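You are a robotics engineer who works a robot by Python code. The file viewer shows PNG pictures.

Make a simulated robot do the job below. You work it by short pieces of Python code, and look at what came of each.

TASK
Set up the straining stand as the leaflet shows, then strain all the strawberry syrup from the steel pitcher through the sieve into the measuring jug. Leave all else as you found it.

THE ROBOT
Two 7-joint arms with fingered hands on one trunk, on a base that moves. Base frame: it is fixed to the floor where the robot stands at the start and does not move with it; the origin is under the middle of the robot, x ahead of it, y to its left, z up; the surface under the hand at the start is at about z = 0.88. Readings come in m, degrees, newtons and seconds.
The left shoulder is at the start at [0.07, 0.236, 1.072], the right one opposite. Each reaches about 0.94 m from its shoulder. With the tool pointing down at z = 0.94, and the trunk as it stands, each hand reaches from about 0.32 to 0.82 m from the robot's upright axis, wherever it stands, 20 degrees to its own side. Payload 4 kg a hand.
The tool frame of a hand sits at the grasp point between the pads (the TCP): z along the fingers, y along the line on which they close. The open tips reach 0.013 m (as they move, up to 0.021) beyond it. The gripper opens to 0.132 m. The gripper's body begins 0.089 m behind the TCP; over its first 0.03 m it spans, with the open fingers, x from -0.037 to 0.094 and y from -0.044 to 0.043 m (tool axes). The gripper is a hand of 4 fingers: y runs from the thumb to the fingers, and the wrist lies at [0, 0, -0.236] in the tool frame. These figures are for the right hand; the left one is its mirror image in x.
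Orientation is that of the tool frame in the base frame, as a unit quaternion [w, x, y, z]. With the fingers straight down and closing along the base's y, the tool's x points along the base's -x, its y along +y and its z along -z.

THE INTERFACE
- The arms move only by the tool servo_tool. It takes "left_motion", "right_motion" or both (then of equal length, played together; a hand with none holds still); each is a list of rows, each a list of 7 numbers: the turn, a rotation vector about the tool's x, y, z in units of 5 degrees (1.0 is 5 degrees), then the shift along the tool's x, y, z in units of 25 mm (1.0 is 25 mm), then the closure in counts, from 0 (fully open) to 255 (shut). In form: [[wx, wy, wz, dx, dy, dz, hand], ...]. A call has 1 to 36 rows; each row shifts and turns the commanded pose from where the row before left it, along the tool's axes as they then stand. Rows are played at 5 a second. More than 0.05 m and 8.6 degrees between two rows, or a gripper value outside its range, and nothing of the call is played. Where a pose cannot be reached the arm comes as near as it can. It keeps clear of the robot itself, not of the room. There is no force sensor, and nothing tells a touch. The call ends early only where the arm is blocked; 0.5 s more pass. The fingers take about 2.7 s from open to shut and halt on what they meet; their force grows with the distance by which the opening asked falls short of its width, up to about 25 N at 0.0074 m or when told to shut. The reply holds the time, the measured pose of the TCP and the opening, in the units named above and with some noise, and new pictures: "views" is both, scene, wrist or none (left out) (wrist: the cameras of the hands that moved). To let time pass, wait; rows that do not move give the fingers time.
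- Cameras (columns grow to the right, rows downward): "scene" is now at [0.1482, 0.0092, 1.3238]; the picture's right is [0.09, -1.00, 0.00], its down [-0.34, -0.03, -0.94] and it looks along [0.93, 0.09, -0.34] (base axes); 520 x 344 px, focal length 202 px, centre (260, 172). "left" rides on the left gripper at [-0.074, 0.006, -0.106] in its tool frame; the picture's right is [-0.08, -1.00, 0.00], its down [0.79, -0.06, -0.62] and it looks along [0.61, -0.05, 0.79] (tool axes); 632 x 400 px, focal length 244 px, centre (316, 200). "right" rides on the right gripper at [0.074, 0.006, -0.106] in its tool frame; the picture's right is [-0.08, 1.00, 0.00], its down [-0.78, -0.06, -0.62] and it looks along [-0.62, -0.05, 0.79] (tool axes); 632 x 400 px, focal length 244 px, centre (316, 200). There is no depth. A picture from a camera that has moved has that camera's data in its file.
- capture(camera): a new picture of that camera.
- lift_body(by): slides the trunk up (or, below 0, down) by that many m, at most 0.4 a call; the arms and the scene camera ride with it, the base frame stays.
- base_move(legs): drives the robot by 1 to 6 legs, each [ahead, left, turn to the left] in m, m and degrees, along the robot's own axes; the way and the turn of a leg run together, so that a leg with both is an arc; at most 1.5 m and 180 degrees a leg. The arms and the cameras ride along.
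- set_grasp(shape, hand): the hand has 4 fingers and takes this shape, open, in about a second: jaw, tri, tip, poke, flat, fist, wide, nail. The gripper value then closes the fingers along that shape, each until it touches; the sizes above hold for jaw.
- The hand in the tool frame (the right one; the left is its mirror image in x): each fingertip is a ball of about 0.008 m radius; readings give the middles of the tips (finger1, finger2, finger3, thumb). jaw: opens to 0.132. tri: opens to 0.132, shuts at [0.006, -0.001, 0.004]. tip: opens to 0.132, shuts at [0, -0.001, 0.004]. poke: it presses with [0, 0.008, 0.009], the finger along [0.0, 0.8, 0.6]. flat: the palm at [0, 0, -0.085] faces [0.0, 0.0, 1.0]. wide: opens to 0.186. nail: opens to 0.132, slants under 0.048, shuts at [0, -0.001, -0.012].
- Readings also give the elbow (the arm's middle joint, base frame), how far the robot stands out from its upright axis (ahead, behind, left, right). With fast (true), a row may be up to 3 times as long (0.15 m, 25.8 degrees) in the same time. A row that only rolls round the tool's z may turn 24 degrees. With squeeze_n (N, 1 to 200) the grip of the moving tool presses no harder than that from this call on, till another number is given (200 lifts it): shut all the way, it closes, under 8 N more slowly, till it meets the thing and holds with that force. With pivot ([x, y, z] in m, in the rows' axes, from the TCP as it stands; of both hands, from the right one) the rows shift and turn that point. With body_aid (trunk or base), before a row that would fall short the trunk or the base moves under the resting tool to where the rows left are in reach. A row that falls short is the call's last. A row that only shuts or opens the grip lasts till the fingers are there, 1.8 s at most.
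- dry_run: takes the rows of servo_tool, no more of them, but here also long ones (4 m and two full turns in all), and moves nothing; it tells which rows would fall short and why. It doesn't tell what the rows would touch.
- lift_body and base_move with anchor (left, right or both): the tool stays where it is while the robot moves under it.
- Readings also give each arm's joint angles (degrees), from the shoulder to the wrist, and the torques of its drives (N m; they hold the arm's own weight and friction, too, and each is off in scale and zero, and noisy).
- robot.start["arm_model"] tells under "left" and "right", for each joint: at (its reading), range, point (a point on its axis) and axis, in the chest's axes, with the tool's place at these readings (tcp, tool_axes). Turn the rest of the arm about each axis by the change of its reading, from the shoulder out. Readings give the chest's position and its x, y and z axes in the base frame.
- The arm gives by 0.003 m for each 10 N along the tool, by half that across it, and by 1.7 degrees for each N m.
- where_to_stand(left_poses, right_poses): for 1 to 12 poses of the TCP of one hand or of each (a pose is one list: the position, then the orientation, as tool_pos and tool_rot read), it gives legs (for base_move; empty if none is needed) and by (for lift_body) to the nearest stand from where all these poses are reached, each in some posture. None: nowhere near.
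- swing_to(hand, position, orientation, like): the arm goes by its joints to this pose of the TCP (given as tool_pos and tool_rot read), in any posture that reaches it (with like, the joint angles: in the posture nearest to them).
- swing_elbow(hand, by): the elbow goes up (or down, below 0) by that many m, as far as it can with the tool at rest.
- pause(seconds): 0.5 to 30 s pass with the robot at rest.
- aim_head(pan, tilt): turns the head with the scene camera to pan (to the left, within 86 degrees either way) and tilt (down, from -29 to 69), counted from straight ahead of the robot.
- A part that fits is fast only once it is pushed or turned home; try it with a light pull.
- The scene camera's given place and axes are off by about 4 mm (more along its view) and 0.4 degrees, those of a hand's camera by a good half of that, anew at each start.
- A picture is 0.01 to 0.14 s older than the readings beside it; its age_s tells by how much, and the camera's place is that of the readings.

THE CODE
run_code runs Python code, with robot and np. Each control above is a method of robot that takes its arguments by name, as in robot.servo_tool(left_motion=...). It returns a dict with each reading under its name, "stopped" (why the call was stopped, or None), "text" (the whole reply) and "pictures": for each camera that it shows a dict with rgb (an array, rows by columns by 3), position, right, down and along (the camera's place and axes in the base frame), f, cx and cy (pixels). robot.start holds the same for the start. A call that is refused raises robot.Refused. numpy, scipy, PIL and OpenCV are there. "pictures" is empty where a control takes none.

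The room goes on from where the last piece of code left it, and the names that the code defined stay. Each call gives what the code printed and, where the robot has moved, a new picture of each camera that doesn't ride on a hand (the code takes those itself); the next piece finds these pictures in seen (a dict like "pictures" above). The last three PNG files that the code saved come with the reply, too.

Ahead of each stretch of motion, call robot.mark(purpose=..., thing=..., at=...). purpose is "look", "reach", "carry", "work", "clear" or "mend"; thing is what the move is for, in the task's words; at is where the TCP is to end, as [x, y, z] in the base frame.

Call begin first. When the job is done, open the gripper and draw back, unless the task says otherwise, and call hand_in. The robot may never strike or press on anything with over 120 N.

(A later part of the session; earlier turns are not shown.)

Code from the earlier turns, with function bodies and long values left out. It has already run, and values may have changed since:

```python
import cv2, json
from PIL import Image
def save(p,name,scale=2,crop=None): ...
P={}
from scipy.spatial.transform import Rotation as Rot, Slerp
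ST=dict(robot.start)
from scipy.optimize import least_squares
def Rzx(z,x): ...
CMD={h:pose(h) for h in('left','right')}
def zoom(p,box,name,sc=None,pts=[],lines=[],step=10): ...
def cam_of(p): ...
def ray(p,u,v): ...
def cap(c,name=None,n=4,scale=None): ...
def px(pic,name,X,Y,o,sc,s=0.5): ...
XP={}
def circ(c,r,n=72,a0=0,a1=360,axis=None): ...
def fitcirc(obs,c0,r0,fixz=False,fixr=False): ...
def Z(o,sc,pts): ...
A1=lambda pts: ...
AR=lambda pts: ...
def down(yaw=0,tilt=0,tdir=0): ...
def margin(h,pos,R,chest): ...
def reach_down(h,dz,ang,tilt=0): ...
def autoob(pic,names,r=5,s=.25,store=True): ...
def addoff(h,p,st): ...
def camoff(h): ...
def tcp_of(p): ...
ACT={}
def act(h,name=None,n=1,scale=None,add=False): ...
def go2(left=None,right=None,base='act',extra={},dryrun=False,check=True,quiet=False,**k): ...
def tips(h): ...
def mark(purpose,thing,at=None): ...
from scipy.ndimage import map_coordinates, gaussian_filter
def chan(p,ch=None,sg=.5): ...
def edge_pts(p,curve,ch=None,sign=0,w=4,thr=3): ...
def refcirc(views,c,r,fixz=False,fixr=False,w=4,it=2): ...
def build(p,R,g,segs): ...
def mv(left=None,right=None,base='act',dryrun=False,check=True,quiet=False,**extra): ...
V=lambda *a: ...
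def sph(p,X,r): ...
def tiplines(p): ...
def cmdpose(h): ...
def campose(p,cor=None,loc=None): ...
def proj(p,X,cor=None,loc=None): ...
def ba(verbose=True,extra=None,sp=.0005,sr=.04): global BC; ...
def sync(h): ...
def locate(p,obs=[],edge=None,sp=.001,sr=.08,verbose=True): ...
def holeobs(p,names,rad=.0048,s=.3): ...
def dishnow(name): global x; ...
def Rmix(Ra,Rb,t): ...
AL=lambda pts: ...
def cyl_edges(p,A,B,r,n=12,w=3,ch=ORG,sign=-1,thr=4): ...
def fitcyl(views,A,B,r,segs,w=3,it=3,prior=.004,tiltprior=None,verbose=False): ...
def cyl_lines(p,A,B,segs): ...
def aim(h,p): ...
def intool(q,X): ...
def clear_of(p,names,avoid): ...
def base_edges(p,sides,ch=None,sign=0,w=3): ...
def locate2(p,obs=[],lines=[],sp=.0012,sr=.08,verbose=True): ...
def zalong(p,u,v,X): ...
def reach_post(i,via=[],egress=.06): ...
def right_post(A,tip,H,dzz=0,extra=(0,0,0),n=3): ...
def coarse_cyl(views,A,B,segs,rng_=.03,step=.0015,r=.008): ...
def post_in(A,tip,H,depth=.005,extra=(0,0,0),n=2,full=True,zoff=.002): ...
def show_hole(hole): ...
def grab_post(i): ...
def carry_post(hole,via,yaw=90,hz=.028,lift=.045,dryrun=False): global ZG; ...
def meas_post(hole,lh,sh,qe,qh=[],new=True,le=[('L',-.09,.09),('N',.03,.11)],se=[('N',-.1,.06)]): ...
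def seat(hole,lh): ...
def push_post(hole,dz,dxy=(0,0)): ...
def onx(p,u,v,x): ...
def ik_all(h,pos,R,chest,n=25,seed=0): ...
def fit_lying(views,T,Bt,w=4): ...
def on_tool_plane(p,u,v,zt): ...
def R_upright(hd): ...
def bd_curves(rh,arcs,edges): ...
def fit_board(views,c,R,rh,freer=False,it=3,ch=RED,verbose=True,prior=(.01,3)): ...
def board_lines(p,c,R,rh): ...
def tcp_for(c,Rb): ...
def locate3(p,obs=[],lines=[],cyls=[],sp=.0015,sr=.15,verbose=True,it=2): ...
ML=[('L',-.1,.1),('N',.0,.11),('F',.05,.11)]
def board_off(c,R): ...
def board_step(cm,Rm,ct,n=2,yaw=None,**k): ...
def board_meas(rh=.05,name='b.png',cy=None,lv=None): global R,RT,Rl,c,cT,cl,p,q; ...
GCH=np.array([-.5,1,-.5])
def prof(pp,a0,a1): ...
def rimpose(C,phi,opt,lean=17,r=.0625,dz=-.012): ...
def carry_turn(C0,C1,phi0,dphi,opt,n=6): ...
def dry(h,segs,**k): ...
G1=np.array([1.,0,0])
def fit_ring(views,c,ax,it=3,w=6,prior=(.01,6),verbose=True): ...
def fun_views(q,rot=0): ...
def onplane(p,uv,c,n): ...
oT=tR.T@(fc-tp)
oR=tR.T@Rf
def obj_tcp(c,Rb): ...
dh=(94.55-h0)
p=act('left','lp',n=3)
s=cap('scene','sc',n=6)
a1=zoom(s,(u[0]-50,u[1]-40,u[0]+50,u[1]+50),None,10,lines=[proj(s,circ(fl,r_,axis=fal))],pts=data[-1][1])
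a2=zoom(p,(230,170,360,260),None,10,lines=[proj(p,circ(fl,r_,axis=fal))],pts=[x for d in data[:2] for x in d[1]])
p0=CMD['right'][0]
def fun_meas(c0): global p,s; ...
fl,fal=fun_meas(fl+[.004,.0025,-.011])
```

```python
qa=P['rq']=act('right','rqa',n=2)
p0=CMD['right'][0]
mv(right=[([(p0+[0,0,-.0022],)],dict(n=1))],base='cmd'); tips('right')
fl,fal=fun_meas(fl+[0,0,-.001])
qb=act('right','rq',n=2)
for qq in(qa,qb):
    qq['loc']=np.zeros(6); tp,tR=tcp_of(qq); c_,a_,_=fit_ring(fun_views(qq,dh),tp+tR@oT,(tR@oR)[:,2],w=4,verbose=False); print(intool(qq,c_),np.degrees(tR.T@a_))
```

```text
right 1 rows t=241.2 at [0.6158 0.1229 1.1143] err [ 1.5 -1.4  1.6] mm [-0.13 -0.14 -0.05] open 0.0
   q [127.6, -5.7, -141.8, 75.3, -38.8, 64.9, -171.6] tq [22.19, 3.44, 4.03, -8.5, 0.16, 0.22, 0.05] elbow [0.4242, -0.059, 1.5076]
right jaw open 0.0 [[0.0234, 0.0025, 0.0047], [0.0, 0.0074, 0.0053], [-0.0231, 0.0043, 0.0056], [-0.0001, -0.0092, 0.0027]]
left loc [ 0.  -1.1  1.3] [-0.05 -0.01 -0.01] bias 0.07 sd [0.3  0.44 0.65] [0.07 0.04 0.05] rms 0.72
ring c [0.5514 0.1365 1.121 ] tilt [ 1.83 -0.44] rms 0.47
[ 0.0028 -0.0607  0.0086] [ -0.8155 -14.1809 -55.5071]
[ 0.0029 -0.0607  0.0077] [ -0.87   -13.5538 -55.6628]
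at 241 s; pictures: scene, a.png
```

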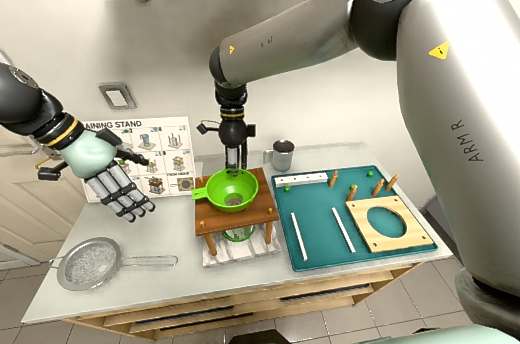

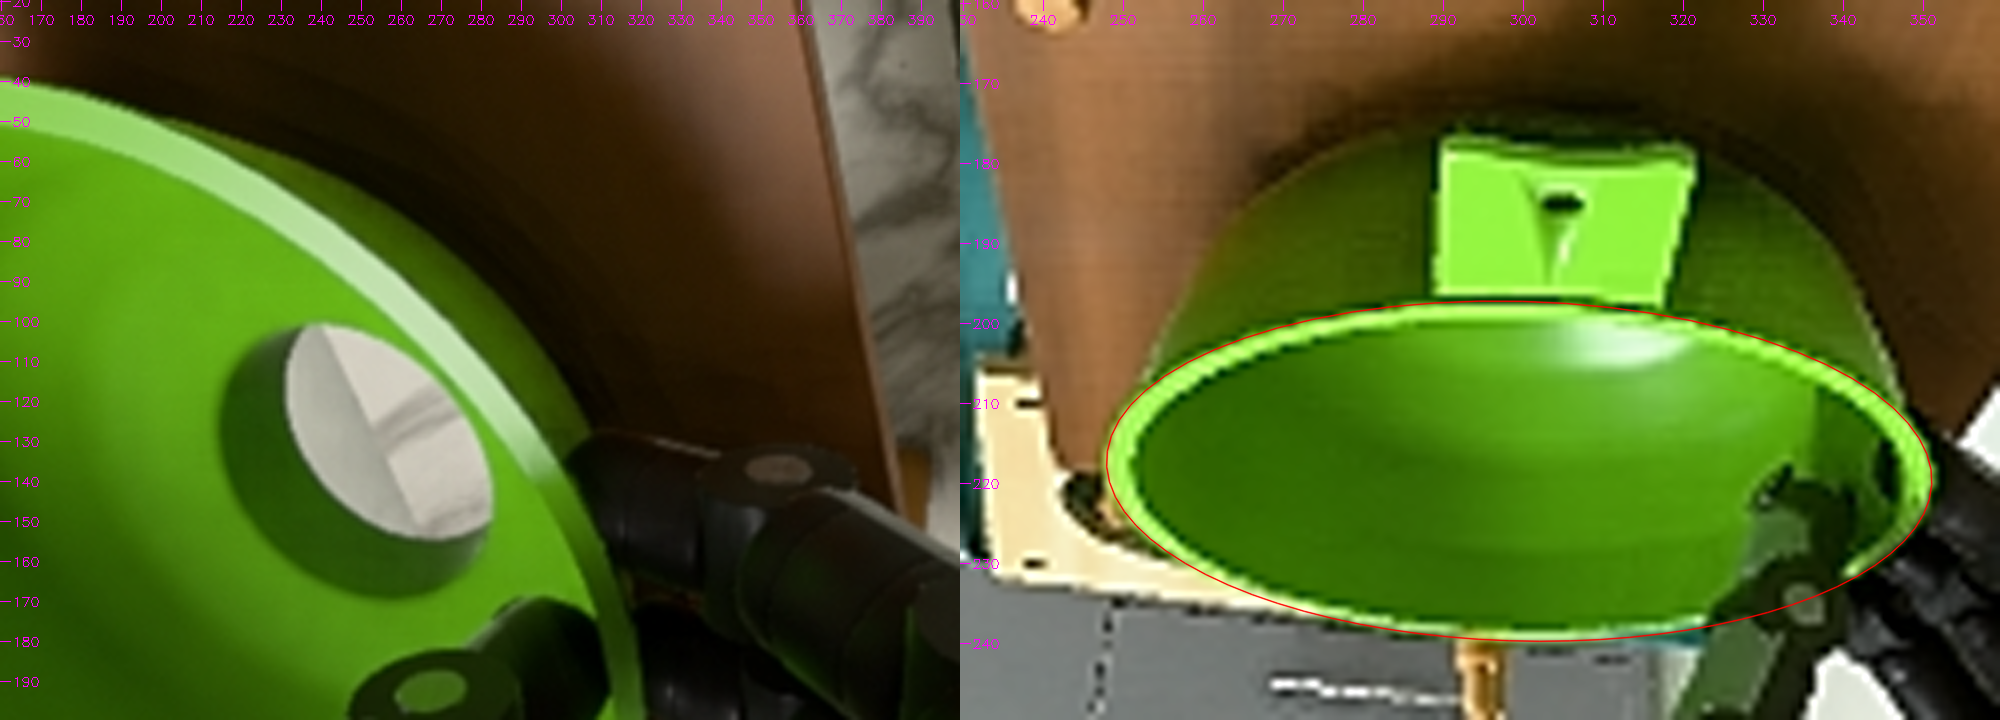

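```python
p0,R0_=CMD['right']
mark('clear','funnel',p0-.055*R0_[:,2])
mv(right=[([(p0+[-.0005,0,.002],)],dict(n=1)),190,([(p0-.055*R0_[:,2],None,178)],dict(n=3,ease=False))],base='cmd',squeeze_n=200)
fl,fal=fun_meas(fl)
print({k:XP[k] for k in XP if k.startswith('s')})
for k,yaw in(('s1t',180),('s2t',180),('s3t',135),('s4t',135),('s4t',180)):
    X=XP[k]; print(k,yaw,dry('right',[([(V(.66,-.1,1.17),down(200)),(V(X[0],X[1],1.03),down(yaw)),(V(X[0],X[1],.945),down(yaw)),(V(X[0],X[1],1.05),down(yaw))],dict(v=.05,w=12))]))
```

```text
right 5 rows t=244.5 at [0.6266 0.1208 1.1627] err [-2.8 -0.4 -2.8] mm [-0.18 -0.05  0.13] open 0.0393
   q [131.4, -7.6, -144.7, 70.4, -38.2, 72.9, -173.1] tq [21.9, 3.5, 3.06, -9.55, 0.12, 0.21, 0.1] elbow [0.4104, -0.05, 1.5253]
left loc [ 0.1 -1.1  1.4] [-0.04 -0.01 -0.01] bias 0.01 sd [0.3  0.44 0.65] [0.07 0.04 0.05] rms 0.76
ring c [0.5511 0.1365 1.1209] tilt [ 1.66 -0.44] rms 0.75
{'s1t': array([ 0.6938, -0.2562,  0.974 ]), 's2t': array([ 0.6126, -0.2953,  0.974 ]), 's3t': array([ 0.6277, -0.4076,  0.974 ]), 's4t': array([ 0.6443, -0.4774,  0.974 ])}
s1t 180 (15, 'every row is in reach')
s2t 180 (16, 'every row is in reach')
s3t 135 (18, 'every row is in reach')
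s4t 135 (19, 'every row is in reach')
s4t 180 (19, 'right hand would fall short: row 14, 15, 17, 18, 19 (row 14: joint 3, 7 at its end (1 is at the shoulder); short by 0.025 m and 1.0 degrees; another posture of the arm reaches the last pose; with body_aid the robot looks for a place from which the rows are in reach)')
at 245 s; pictures: scene, a.png
```

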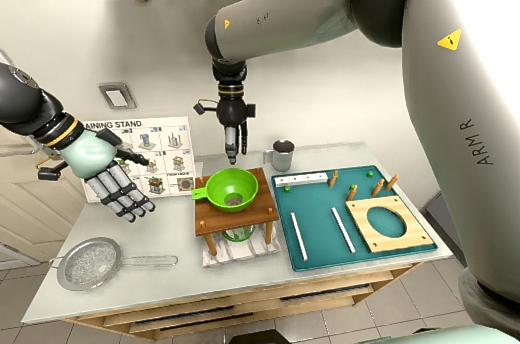

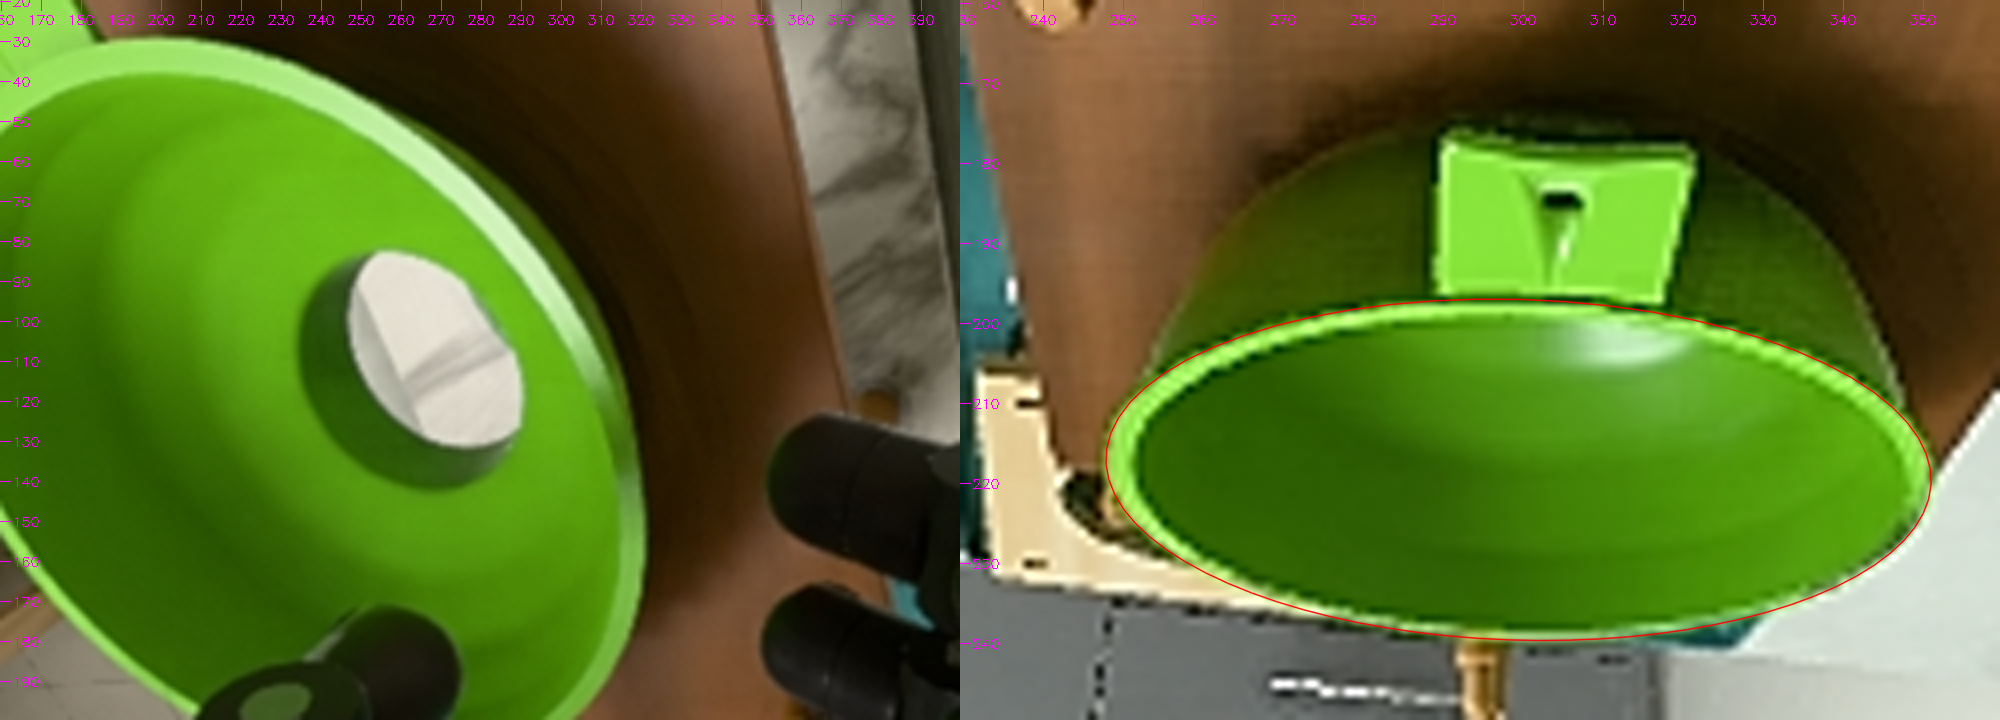

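```python
def hull_sd(C,pts):
    Hh=cv2.convexHull(C.astype(np.float32),returnPoints=False)[:,0]; Q=C[Hh]; E=np.roll(Q,-1,0)-Q
    L=np.linalg.norm(E,axis=1); k=L>1e-9; Q,E,L=Q[k],E[k],L[k]; N=np.c_[E[:,1],-E[:,0]]/L[:,None]
    if ((Q-Q.mean(0))*N).sum()<0: N=-N
    return ((pts[:,None]-Q[None])*N[None]).sum(2).max(1),Q,N
def rev_rings(p,b,ax,segs,n=49):
    E=circ(V(0,0,0),1.,n,axis=ax)[:-1]
    return [proj(p,np.r_[b+ax*s[0]+E*s[2],b+ax*s[1]+E*(s[3] if len(s)>3 else s[2])]) for s in segs]
def finger_mask(p,pts,which=(0,1,3)):
    """true where a point is hidden by (or near) a finger of the right hand"""
    st=p['st']; qq=P['_rnow']; tp,tR=tcp_of(qq); T=np.array(st['right_fingertips']); m=np.zeros(len(pts),bool); o=campose(p)[0]
    if qq.get('loc') is not None: tp=tp+qq['loc'][:3]
    for i in which:
        sg=-1 if i==3 else 1
        for t in np.linspace(0,.04,9):
            X=tp+tR@(T[i]+t*V(0,.8*sg,-.6)); d=(X-o)@campose(p)[1][:,2]; m|=np.linalg.norm(pts-proj(p,X),axis=1)<(.0098+t*.08)*p['f']/d+1
    return m
def col_edges(p,pts,N,w):
    if '_g' not in p: p['_g']=[gaussian_filter(p['rgb'][...,k].astype(np.float32),.5) for k in range(3)]
    s=np.arange(-w,w+.01,.1); Q=pts[:,None]+s[None,:,None]*N[:,None]
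    pr=np.stack([map_coordinates(g,[Q[...,1],Q[...,0]],order=3,mode='nearest') for g in p['_g']],-1)
    d=np.linalg.norm(np.gradient(pr,s,axis=1),axis=2); i=d.argmax(1); k=np.arange(len(pts))
    Hh,Ww=p['rgb'].shape[:2]; R_=Q[k,i]
    return R_,(d[k,i]>6)&(i>0)&(i<len(s)-1)&(R_[:,0]>2)&(R_[:,0]<Ww-3)&(R_[:,1]>2)&(R_[:,1]<Hh-3)
def fit_rev(views,b,ax,segs,prior=(.004,.004,.0005),tp=.01,it=3,w=4,verbose=True,freer=False):
    """outline fit of a turned part; views: (pic,maskfn or None); b = bottom centre"""
    b0=np.array(b,float);R0=Rzx(ax,[1,0,0]); nv=len(views); x=np.zeros(5+nv)
    pose=lambda x:(b0+x[:3],(R0@Rot.from_rotvec([x[3],x[4],0]).as_matrix())[:,2])
    for i in range(it):
        b,ax=pose(x);data=[]
        for k,(p,mf) in enumerate(views):
            Rg_=rev_rings(p,b,ax,segs); S=[];NN=[]
            for j,C in enumerate(Rg_):
                _,Q,N=hull_sd(C,C[:1]); Q2=np.vstack([Q,Q[:1]]); L=np.r_[0,np.cumsum(np.linalg.norm(np.diff(Q2,axis=0),axis=1))]
                t=np.arange(0,L[-1],max(1.,L[-1]/90)); pts=np.c_[np.interp(t,L,Q2[:,0]),np.interp(t,L,Q2[:,1])]; nn=N[np.minimum(np.searchsorted(L,t,'right')-1,len(N)-1)]
                keep=np.ones(len(pts),bool)
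                for j2,C2 in enumerate(Rg_):
                    if j2!=j: keep&=hull_sd(C2,pts)[0]>1.5
                S.append(pts[keep]);NN.append(nn[keep])
            S=np.concatenate(S);NN=np.concatenate(NN)
            if mf is not None: kk=~mf(p,S); S,NN=S[kk],NN[kk]
            if len(S)==0: continue
            E,ok=col_edges(p,S,NN,(w if p['cam']=='right' else min(w,2.5)) if i==0 else 1.5); data.append((k,p,E[ok]))
        def f(x):
            b,ax=pose(x); res=list(x[:3]/np.array(prior))+list(x[3:5]/np.radians(tp))+list(x[5:]/(2 if freer else .3))
            for k,p,E in data:
                if len(E): res+=list((np.min([hull_sd(C,E)[0] for C in rev_rings(p,b,ax,segs)],0)-x[5+k])/.3/np.sqrt(max(1,len(E)/20)))
            return np.array(res)
        s=least_squares(f,x,x_scale=np.r_[[1e-3]*3,.01,.01,np.ones(nv)],loss='cauchy',f_scale=1); x=s.x
    b,ax=pose(x); sd=np.sqrt(np.diag(np.linalg.pinv(s.jac.T@s.jac)))
    if verbose: print('rev b',b,'tilt',np.degrees(ax[:2]).round(2),'sd',(sd[:3]*1000).round(2),np.degrees(sd[3:5]).round(2),'bias',x[5:].round(2),'n',[len(d[2]) for d in data],'rms',np.sqrt(np.mean(s.fun[5+nv:]**2)).round(2))
    return b,ax,data
def rev_lines(p,b,ax,segs):
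    L=[]
    for C in rev_rings(p,b,ax,segs): Q=hull_sd(C,C[:1])[1]; L.append(np.vstack([Q,Q[:1]]))
    return L
def rev_view(p,b,ax,segs,data=[],size=600,mg=1.5,extra=[]):
    C=np.concatenate(rev_rings(p,b,ax,segs)); c=(C.max(0)+C.min(0))/2; hw=max(12,(C.max(0)-C.min(0)).max()/2*mg)
    pts=[x for d in data if d[1] is p for x in d[2]]
    return cv2.resize(zoom(p,(c[0]-hw,c[1]-hw,c[0]+hw,c[1]+hw),None,max(2,int(size/hw/2+1)),lines=rev_lines(p,b,ax,segs)+extra,pts=pts[::2]),(size,size),interpolation=cv2.INTER_AREA)
SP=[(0,.066,.0085),(.066,.088,.0047)]
X=XP['s1t']; hov=V(X[0],X[1],.992)
mark('reach','short post',hov)
mv(right=[([(V(.665,-.08,1.16),Rmix(CMD['right'][1],down(180),.55)),(V(X[0],X[1]+.01,1.05),down(180)),(hov,down(180))],dict(v=.04,rad=.05))],
   left=[([(V(.495,.335,1.19),)],dict(n=8))],base='cmd')
q=act('right','_rnow',n=3); q['loc']=np.zeros(6)
b,ax,data=fit_rev([(q,finger_mask)],V(X[0],X[1],.887),V(0,0,1),SP,w=5)
Image.fromarray(rev_view(q,b,ax,SP,data,900)).save('a.png')
```

```text
left 15 rows t=248.7 at [0.4975 0.3369 1.1883] err [ 2.5  1.9 -1.7] mm [ 0.07 -0.19  0.08] open 0.1318
   q [133.9, 64.6, -109.4, 126.2, -72.7, 32.8, -10.8] tq [11.34, -7.66, 7.96, -3.22, 0.67, 0.0, 0.26] elbow [0.2683, 0.6567, 1.4308]
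right 15 rows t=248.7 at [ 0.6934 -0.2579  0.9961] err [-0.4 -1.7  4.1] mm [0.01 0.09 0.17] open 0.0397
   q [109.2, 37.5, -130.9, 70.4, -67.2, 23.8, -147.9] tq [23.14, -2.35, 7.33, -5.31, 0.06, 0.01, 0.1] elbow [0.4161, -0.3074, 1.3928]
rev b [ 0.6975 -0.2581  0.8872] tilt [-0.  0.] sd [0.31 0.07 0.6 ] [0.01 0.01] bias [0.08] n [112] rms 0.5
at 249 s; pictures: scene, a.png
```

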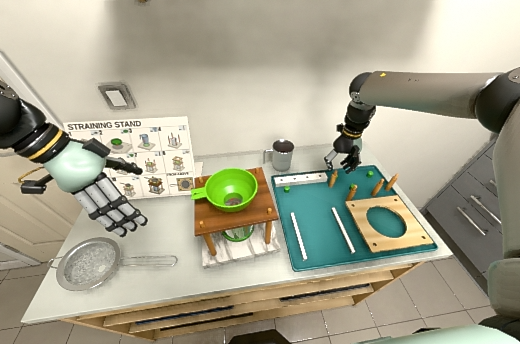

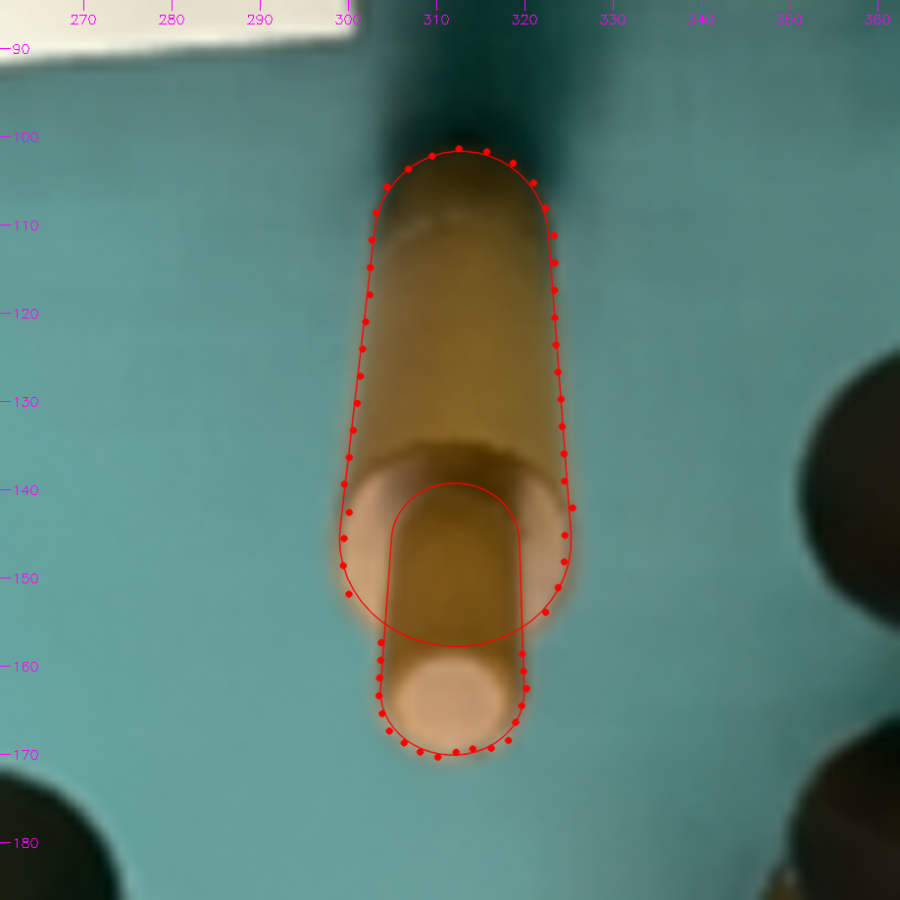

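```python
def sp_down(b,z=.945,grip=200,bias=(0,0,0)):
    global q
    g=V(b[0],b[1],z)+bias; off=ACT['right'][0]-CMD['right'][0]; off[2]=.001
    mark('reach','short post',g)
    mv(right=[([(g-off,None,grip)],dict(n=4))],base='cmd')
    q=act('right','_rnow',n=3); q['loc']=np.zeros(6)
    b2,ax,data=fit_rev([(q,finger_mask)],b,V(0,0,1),SP,w=5)
    print('post top in tool',(intool(q,b2+[0,0,.053])*1000).round(1)); tips('right')
    Image.fromarray(rev_view(q,b2,ax,SP,data,800)).save('a.png'); return b2
b=sp_down(b)
```

```text
right 4 rows t=249.8 at [ 0.7006 -0.2562  0.9452] err [2.7 0.2 1.2] mm [0.13 0.1  0.28] open 0.029
   q [103.0, 35.6, -131.0, 66.3, -62.7, 22.7, -147.7] tq [24.44, -0.84, 7.18, -4.53, 0.12, -0.09, 0.14] elbow [0.4249, -0.2968, 1.3604]
rev b [ 0.699  -0.258   0.8868] tilt [ 0. -0.] sd [0.47 0.06 0.54] [0.01 0.01] bias [0.12] n [125] rms 0.42
post top in tool [-1.6  1.8  5.3]
right jaw open 0.029 [[0.0227, 0.0226, 0.0041], [-0.0002, 0.023, 0.0048], [-0.0235, 0.0217, 0.0053], [-0.0004, -0.0225, 0.0032]]
at 250 s; pictures: scene, a.png
```

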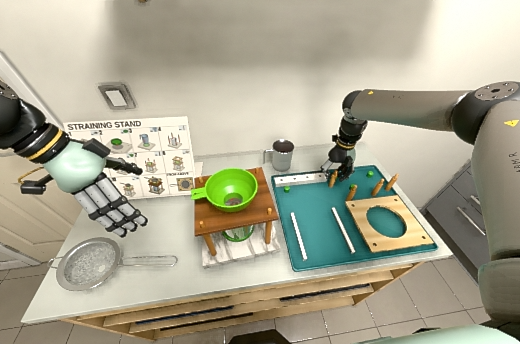

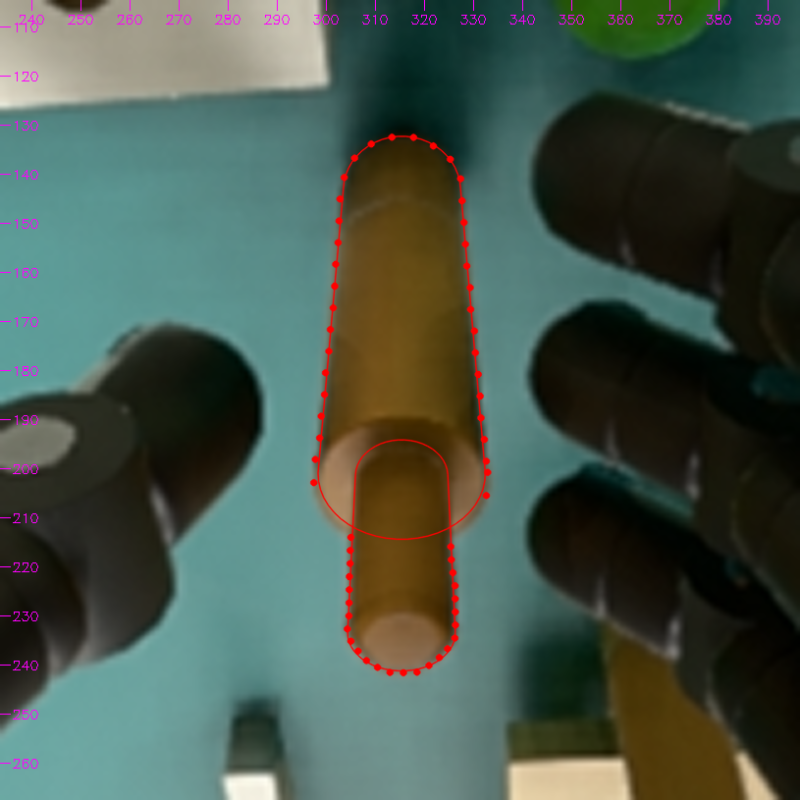

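```python
def sp_centre(b,grip=208,gain=1.2,want=(.0004,0.0005)):
    global q
    e=intool(q,b+[0,0,.053]); d=ACT['right'][1]@V(e[0]-want[0],e[1]-want[1],0)*gain
    mv(right=[([(CMD['right'][0]+d,None,grip)],dict(n=1))],base='cmd')
    q=act('right','_rnow',n=3); q['loc']=np.zeros(6)
    b2,ax,data=fit_rev([(q,finger_mask)],b,V(0,0,1),SP,w=4)
    e=intool(q,b2+[0,0,.053]); print('post top in tool',(e*1000).round(1)); return b2,e
def sp_close(b,lift=.03):
    global q,bT,axT
    mv(right=[255],base='cmd',squeeze_n=10); tips('right')
    q=act('right','_rnow',n=3); q['loc']=np.zeros(6)
    b2,ax,data=fit_rev([(q,finger_mask)],b,V(0,0,1),SP,w=4,tp=1.5,prior=(.001,.002,.0005))
    bT=intool(q,b2); axT=ACT['right'][1].T@ax; print('bottom in tool',(bT*1000).round(1),np.degrees(axT[:2]))
    Image.fromarray(rev_view(q,b2,ax,SP,data,800)).save('a.png')
b,e=sp_centre(b)
if abs(e[0])<.0013 and abs(e[1])<.002: sp_close(b)
```

```text
right 1 rows t=250.5 at [ 0.6961 -0.2579  0.9457] err [0.6 0.  1.7] mm [0.13 0.05 0.1 ] open 0.0253
   q [103.3, 36.4, -131.0, 67.3, -62.7, 22.2, -147.6] tq [24.26, -1.44, 7.03, -5.16, 0.1, 0.02, 0.04] elbow [0.4229, -0.3009, 1.3621]
rev b [ 0.6973 -0.2574  0.8867] tilt [0. 0.] sd [0.34 0.06 0.4 ] [0.01 0.01] bias [0.18] n [122] rms 0.39
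post top in tool [ 1.2 -0.5  6. ]
right 1 rows t=251.6 at [ 0.6962 -0.258   0.9458] err [0.8 0.  1.8] mm [0.11 0.06 0.09] open 0.0126
   q [103.3, 36.3, -131.0, 67.3, -62.7, 22.2, -147.6] tq [23.52, -1.54, 6.9, -4.96, 0.14, 0.0, 0.06] elbow [0.4229, -0.3009, 1.3621]
right jaw open 0.0126 [[0.023, 0.0075, 0.0048], [0.0, 0.0165, 0.0053], [-0.0236, 0.0111, 0.0053], [0.0005, -0.0172, 0.0032]]
rev b [ 0.6973 -0.2575  0.8867] tilt [-0.25 -1.2 ] sd [0.37 0.18 0.48] [0.13 0.3 ] bias [0.3] n [81] rms 0.52
bottom in tool [ 1.1 -0.4 59. ] [-0.3153  1.0915]
at 252 s; pictures: scene, a.png
```

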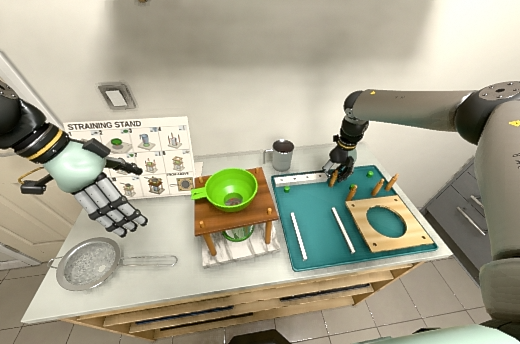

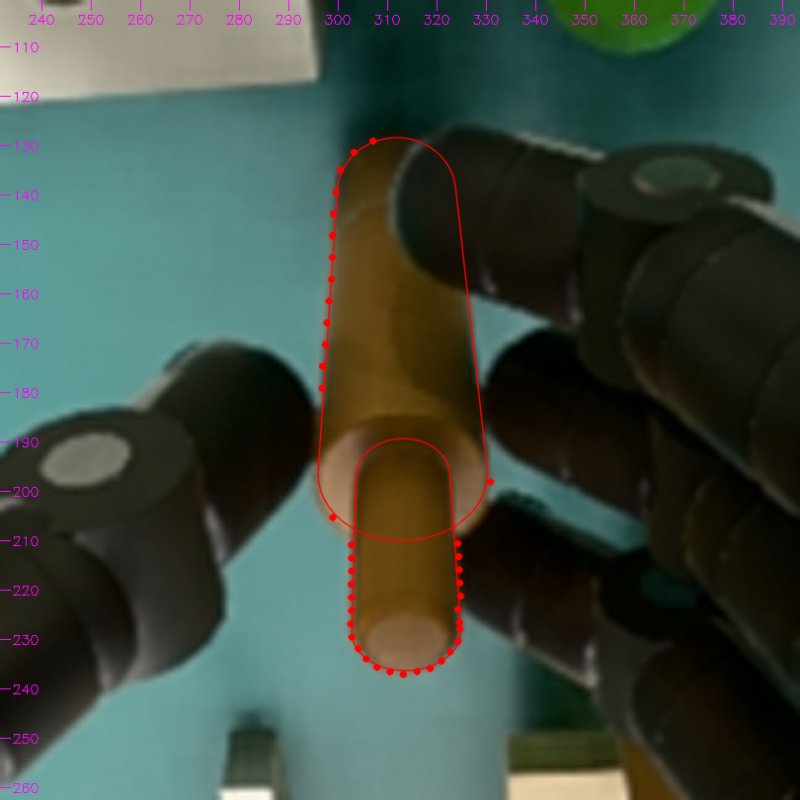

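```python
def sp_carry(hole,via=[],left=None,Rt=None,gap=.012):
    H=XP[hole]; Rt=down(180) if Rt is None else Rt; p0=CMD['right'][0]
    tg=V(H[0],H[1],1.094+gap)-Rt@bT
    mark('carry','short post',tg)
    mv(right=[([(p0+[0,0,.09],)]+via+[(tg+[0,-.03,.018],Rt),(tg-[0,0,.001],Rt)],dict(v=.035,rad=.04))],left=left,base='cmd')
    robot.pause(seconds=.5)
def look3(n=3):
    global q,p,s
    q=act('right','_rnow',n=n); q['loc']=np.zeros(6); p=act('left','lp',n=n+1); p['loc']=np.zeros(6); s=cap('scene','sc',n=n+3); s['loc']=np.zeros(6)
sp_carry('bNR',via=[(V(.56,-.09,1.17),)])
look3(); tips('right')
tp,tR=ACT['right']; b=tp+tR@bT; ax=tR@axT
PG=[(0,.018,.0047)]; H=XP['bNR']; pg=V(H[0],H[1],1.076)
ims=[rev_view(pp,b-ax*.03,ax,[(0,.11,.0001)],size=620,mg=1.2,extra=rev_lines(pp,b,ax,SP)+rev_lines(pp,pg,V(0,0,1),PG)) for pp in(q,p,s)]
Image.fromarray(np.hstack(ims)).save('a.png'); save(q,'b.png',2)
```

```text
right 17 rows t=256.2 at [0.4805 0.0449 1.1624] err [-1.  -0.2 -1.6] mm [-0.14 -0.11  0.22] open 0.0
   q [133.3, 23.8, -109.6, 120.9, -68.5, 32.8, -83.6] tq [17.02, 0.77, 7.08, -6.1, 0.0, -0.06, -0.01] elbow [0.3798, -0.228, 1.537]
right jaw open 0.0 [[0.0227, -0.0015, 0.004], [0.0001, 0.0076, 0.0066], [-0.0234, -0.0013, 0.0031], [-0.0001, -0.0059, 0.0023]]
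at 257 s; pictures: scene, a.png, b.png
```

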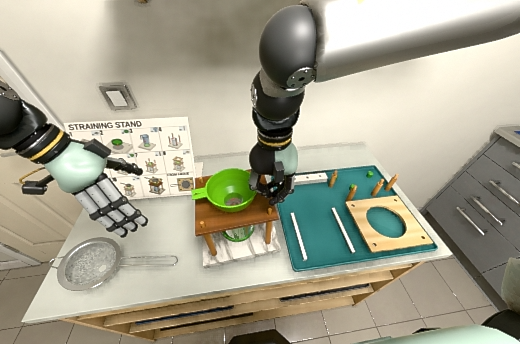

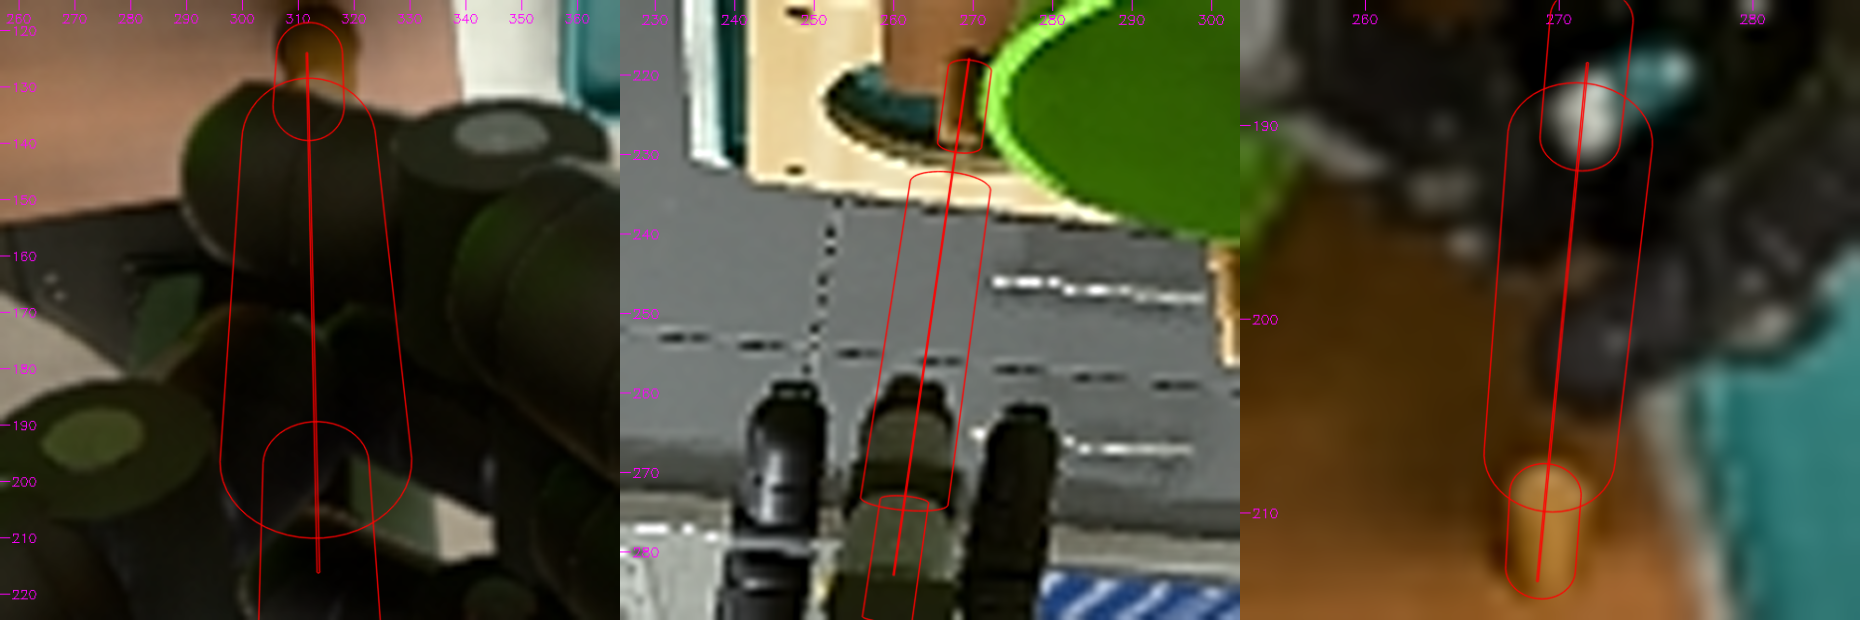

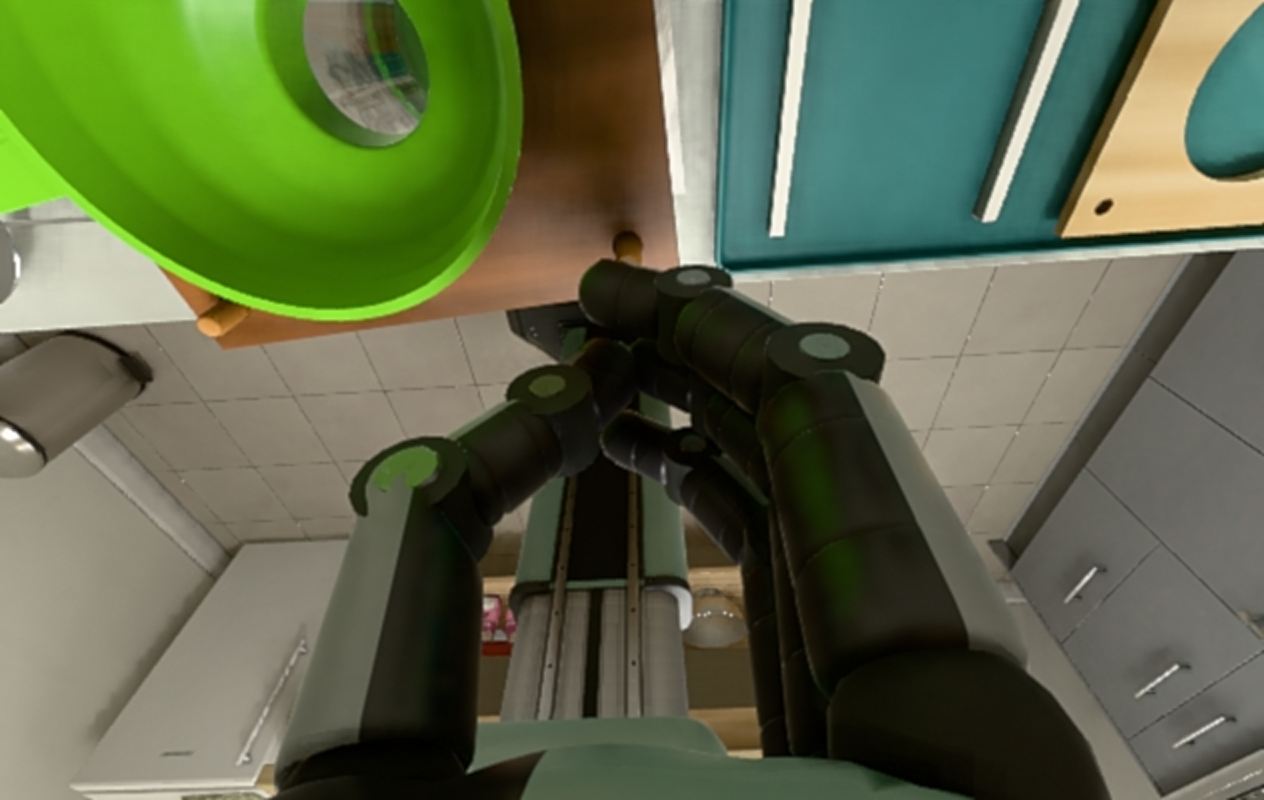

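```python
zoom(s,(270,150,440,275),'a.png',9,lines=rev_lines(s,V(.6975,-.258,.887),V(0,0,1),SP)); save(p,'b.png',2)
```

```text
a.png origin 270 150 scale 9
at 257 s; pictures: a.png, b.png
```

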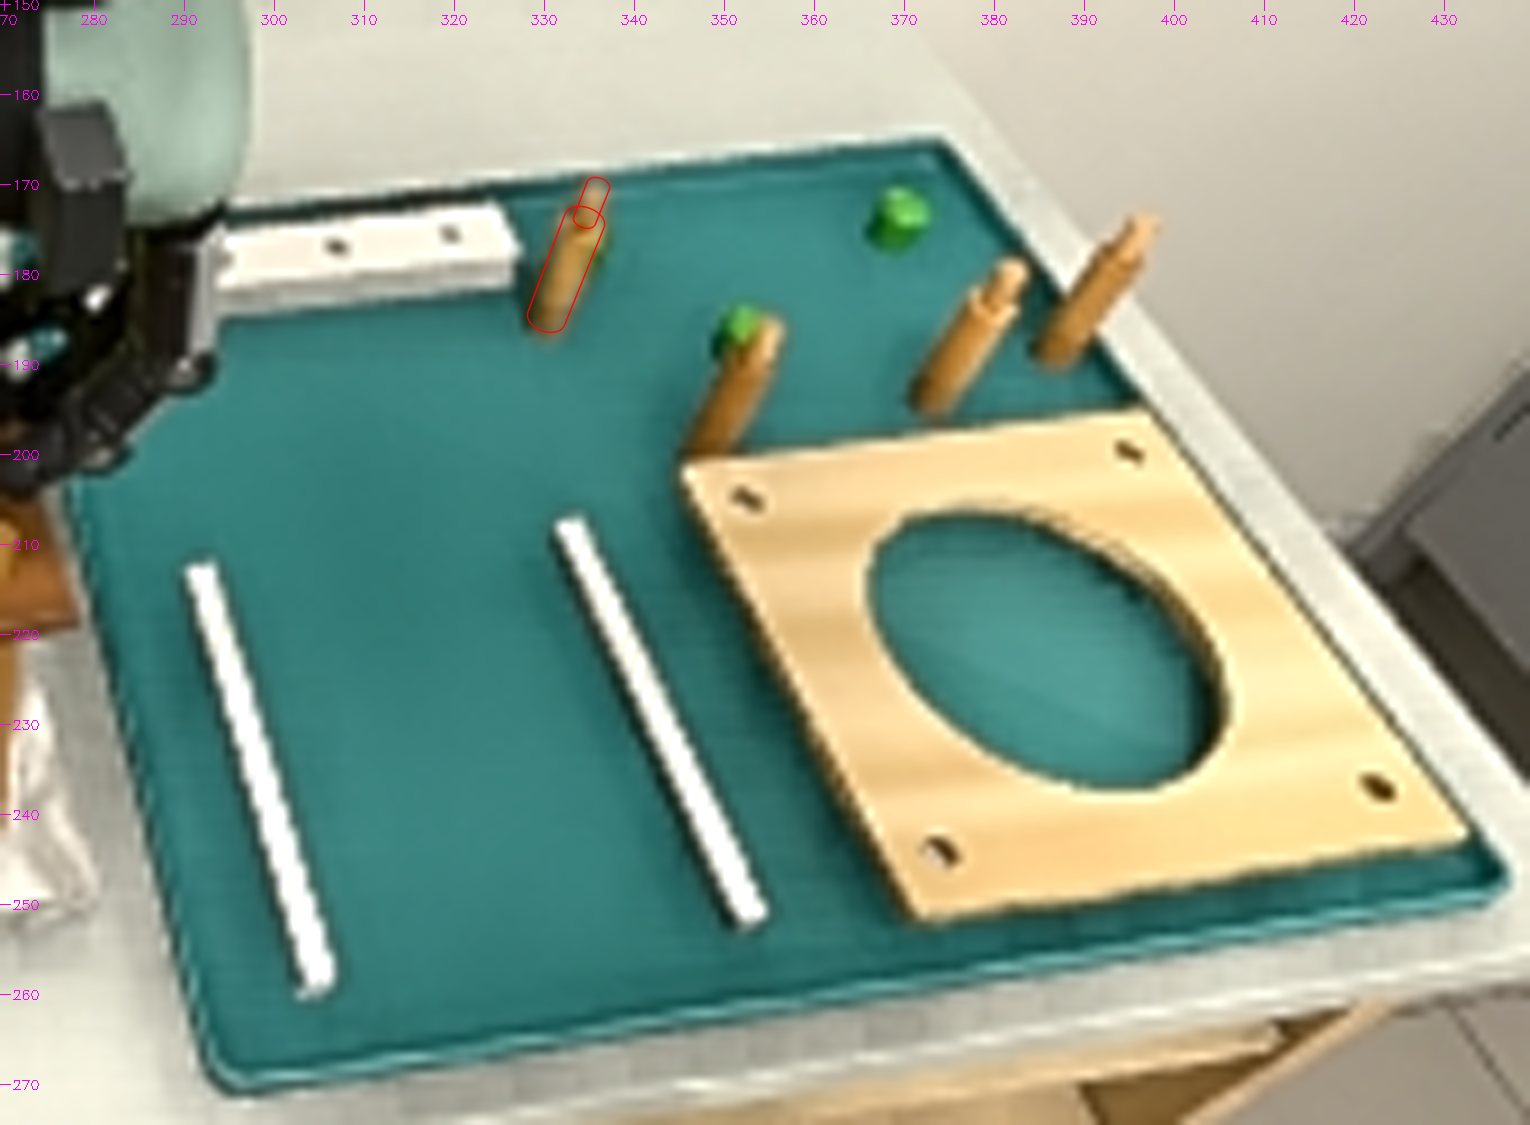

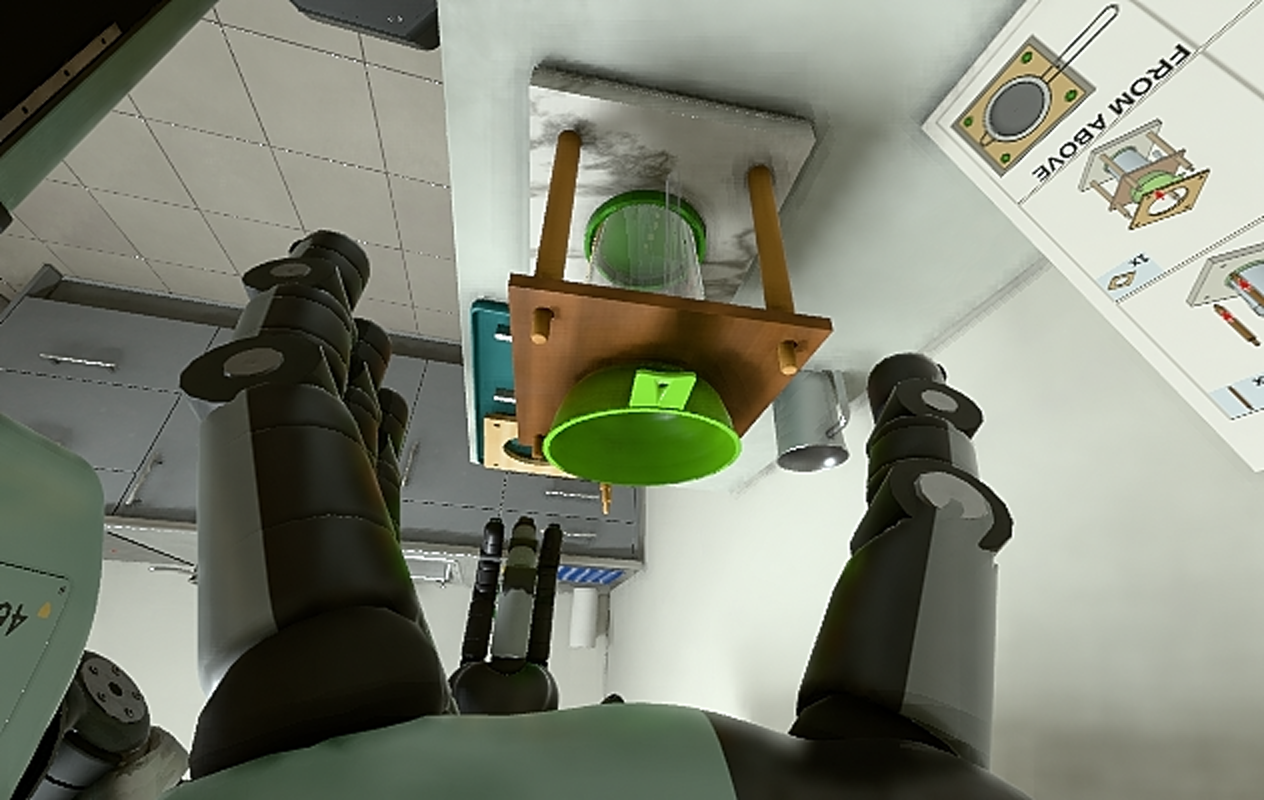

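```python
def sp_hover(X,yaw=180,via=[],left=None,purpose='reach'):
    global q
    hov=V(X[0],X[1],.990)
    mark(purpose,'short post',hov)
    mv(right=[(via+[(V(X[0]-.005,X[1]+.01,1.05),down(yaw),178),(hov,down(yaw),178)],dict(v=.04,rad=.05))],left=left,base='cmd',squeeze_n=200)
    q=act('right','_rnow',n=3); q['loc']=np.zeros(6)
    b,ax,data=fit_rev([(q,finger_mask)],V(X[0],X[1],.887),V(0,0,1),SP,w=6)
    Image.fromarray(rev_view(q,b,ax,SP,data,700)).save('b.png'); return b
b=sp_hover(V(.6975,-.2578,0),via=[(V(.55,-.06,1.15),None,190)],purpose='mend')
b=sp_down(b,bias=(-.001,0,0))
```

```text
right 13 rows t=260.4 at [ 0.6969 -0.2584  0.9916] err [-0.6 -0.6  1.6] mm [ 0.06 -0.11  0.15] open 0.0388
   q [110.0, 36.3, -133.6, 70.2, -64.9, 25.1, -146.8] tq [23.79, -1.62, 6.91, -4.93, 0.05, -0.07, 0.12] elbow [0.4191, -0.3036, 1.3941]
rev b [ 0.698  -0.2588  0.8867] tilt [ 0. -0.] sd [0.35 0.07 0.65] [0.01 0.01] bias [-0.1] n [113] rms 0.41
right 4 rows t=261.8 at [ 0.6969 -0.2599  0.945 ] err [-0.7 -1.7  1. ] mm [-0.05 -0.17  0.18] open 0.0271
   q [103.1, 36.4, -131.1, 67.3, -62.3, 21.8, -147.6] tq [24.07, -1.04, 7.16, -4.6, 0.13, -0.1, 0.14] elbow [0.4258, -0.3024, 1.3636]
rev b [ 0.6976 -0.2583  0.8862] tilt [ 0. -0.] sd [0.52 0.08 0.61] [0.01 0.01] bias [0.21] n [122] rms 0.41
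post top in tool [ 0.7 -1.6  5.8]
right jaw open 0.0271 [[0.0226, 0.0224, 0.0053], [0.0003, 0.0226, 0.0056], [-0.023, 0.022, 0.0054], [-0.0001, -0.0225, 0.0029]]
at 262 s; pictures: scene, b.png, a.png
```

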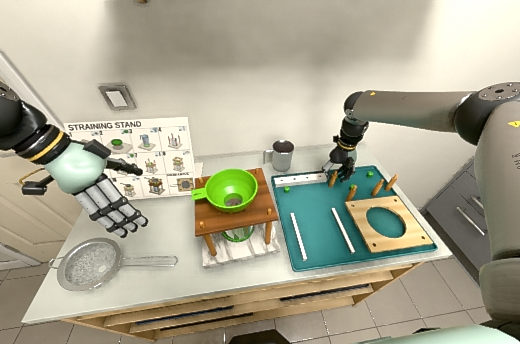

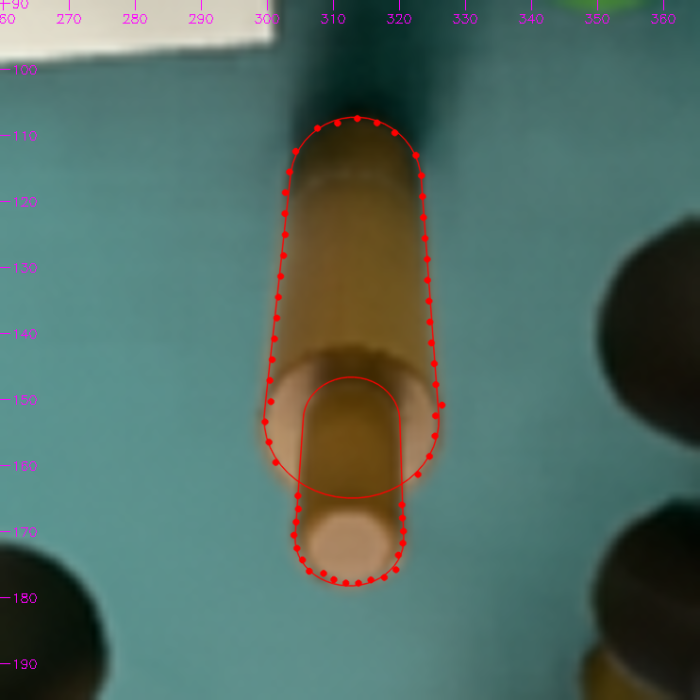

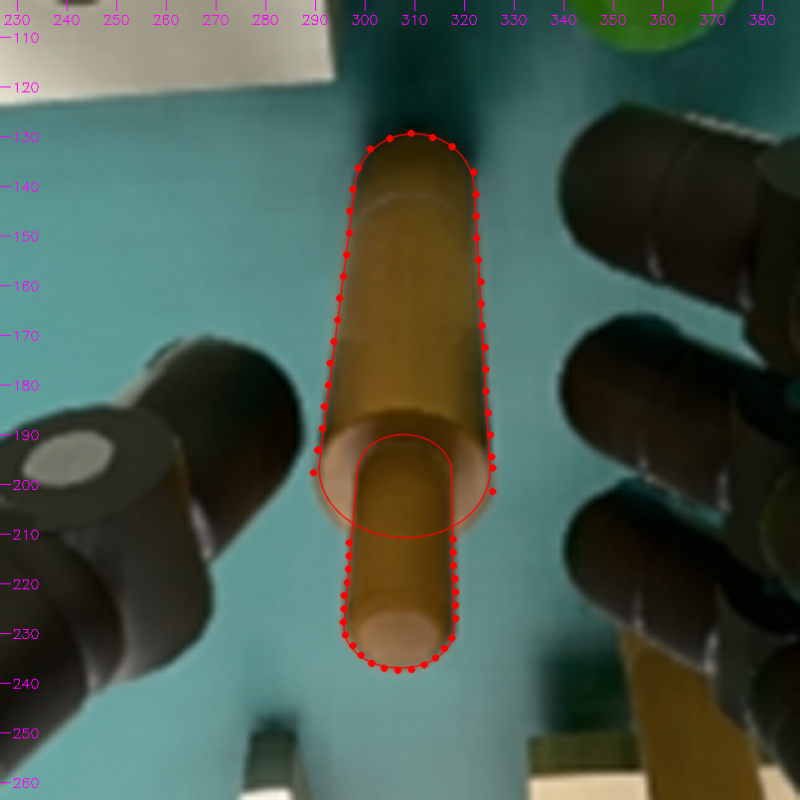

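```python
def sep():
    T=np.array(ST['right_fingertips']); return np.linalg.norm(T[1]-T[3])
def sp_inhand(b,show=True,ax0=V(0,0,1),prior=(.001,.002,.0007)):
    global q,bT,axT
    q=act('right','_rnow',n=3); q['loc']=np.zeros(6)
    b2,ax,data=fit_rev([(q,finger_mask)],b,ax0,SP,w=4,tp=1.5,prior=prior)
    bT=intool(q,b2); axT=ACT['right'][1].T@ax; print('bottom in tool',(bT*1000).round(1),np.degrees(axT[:2]),'sep',round(sep(),4))
    if show: Image.fromarray(rev_view(q,b2,ax,SP,data,800)).save('a.png')
p0=CMD['right'][0]
mv(right=[([(p0+[0,.0018,-.0008],None,212)],dict(n=1)),255,255,255],base='cmd',squeeze_n=12); tips('right')
sp_inhand(b)
```

```text
right 4 rows t=263.6 at [ 0.6987 -0.256   0.9444] err [1.1 0.4 1.2] mm [-0.09 -0.14  0.23] open 0.0098
   q [103.0, 36.1, -131.0, 67.1, -62.3, 21.9, -147.4] tq [23.82, -1.11, 7.02, -4.81, 0.09, -0.02, 0.09] elbow [0.4286, -0.3006, 1.3663]
right jaw open 0.0098 [[0.0232, 0.0057, 0.0053], [0.0012, 0.0145, 0.0056], [-0.0231, 0.0056, 0.0052], [0.0006, -0.0164, 0.0029]]
rev b [ 0.6976 -0.2555  0.8862] tilt [ 0.55 -1.03] sd [0.93 0.25 0.68] [0.18 0.75] bias [0.22] n [69] rms 0.63
bottom in tool [-1.3 -0.5 58.2] [0.6853 1.1254] sep 0.031
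at 264 s; pictures: scene, a.png
```

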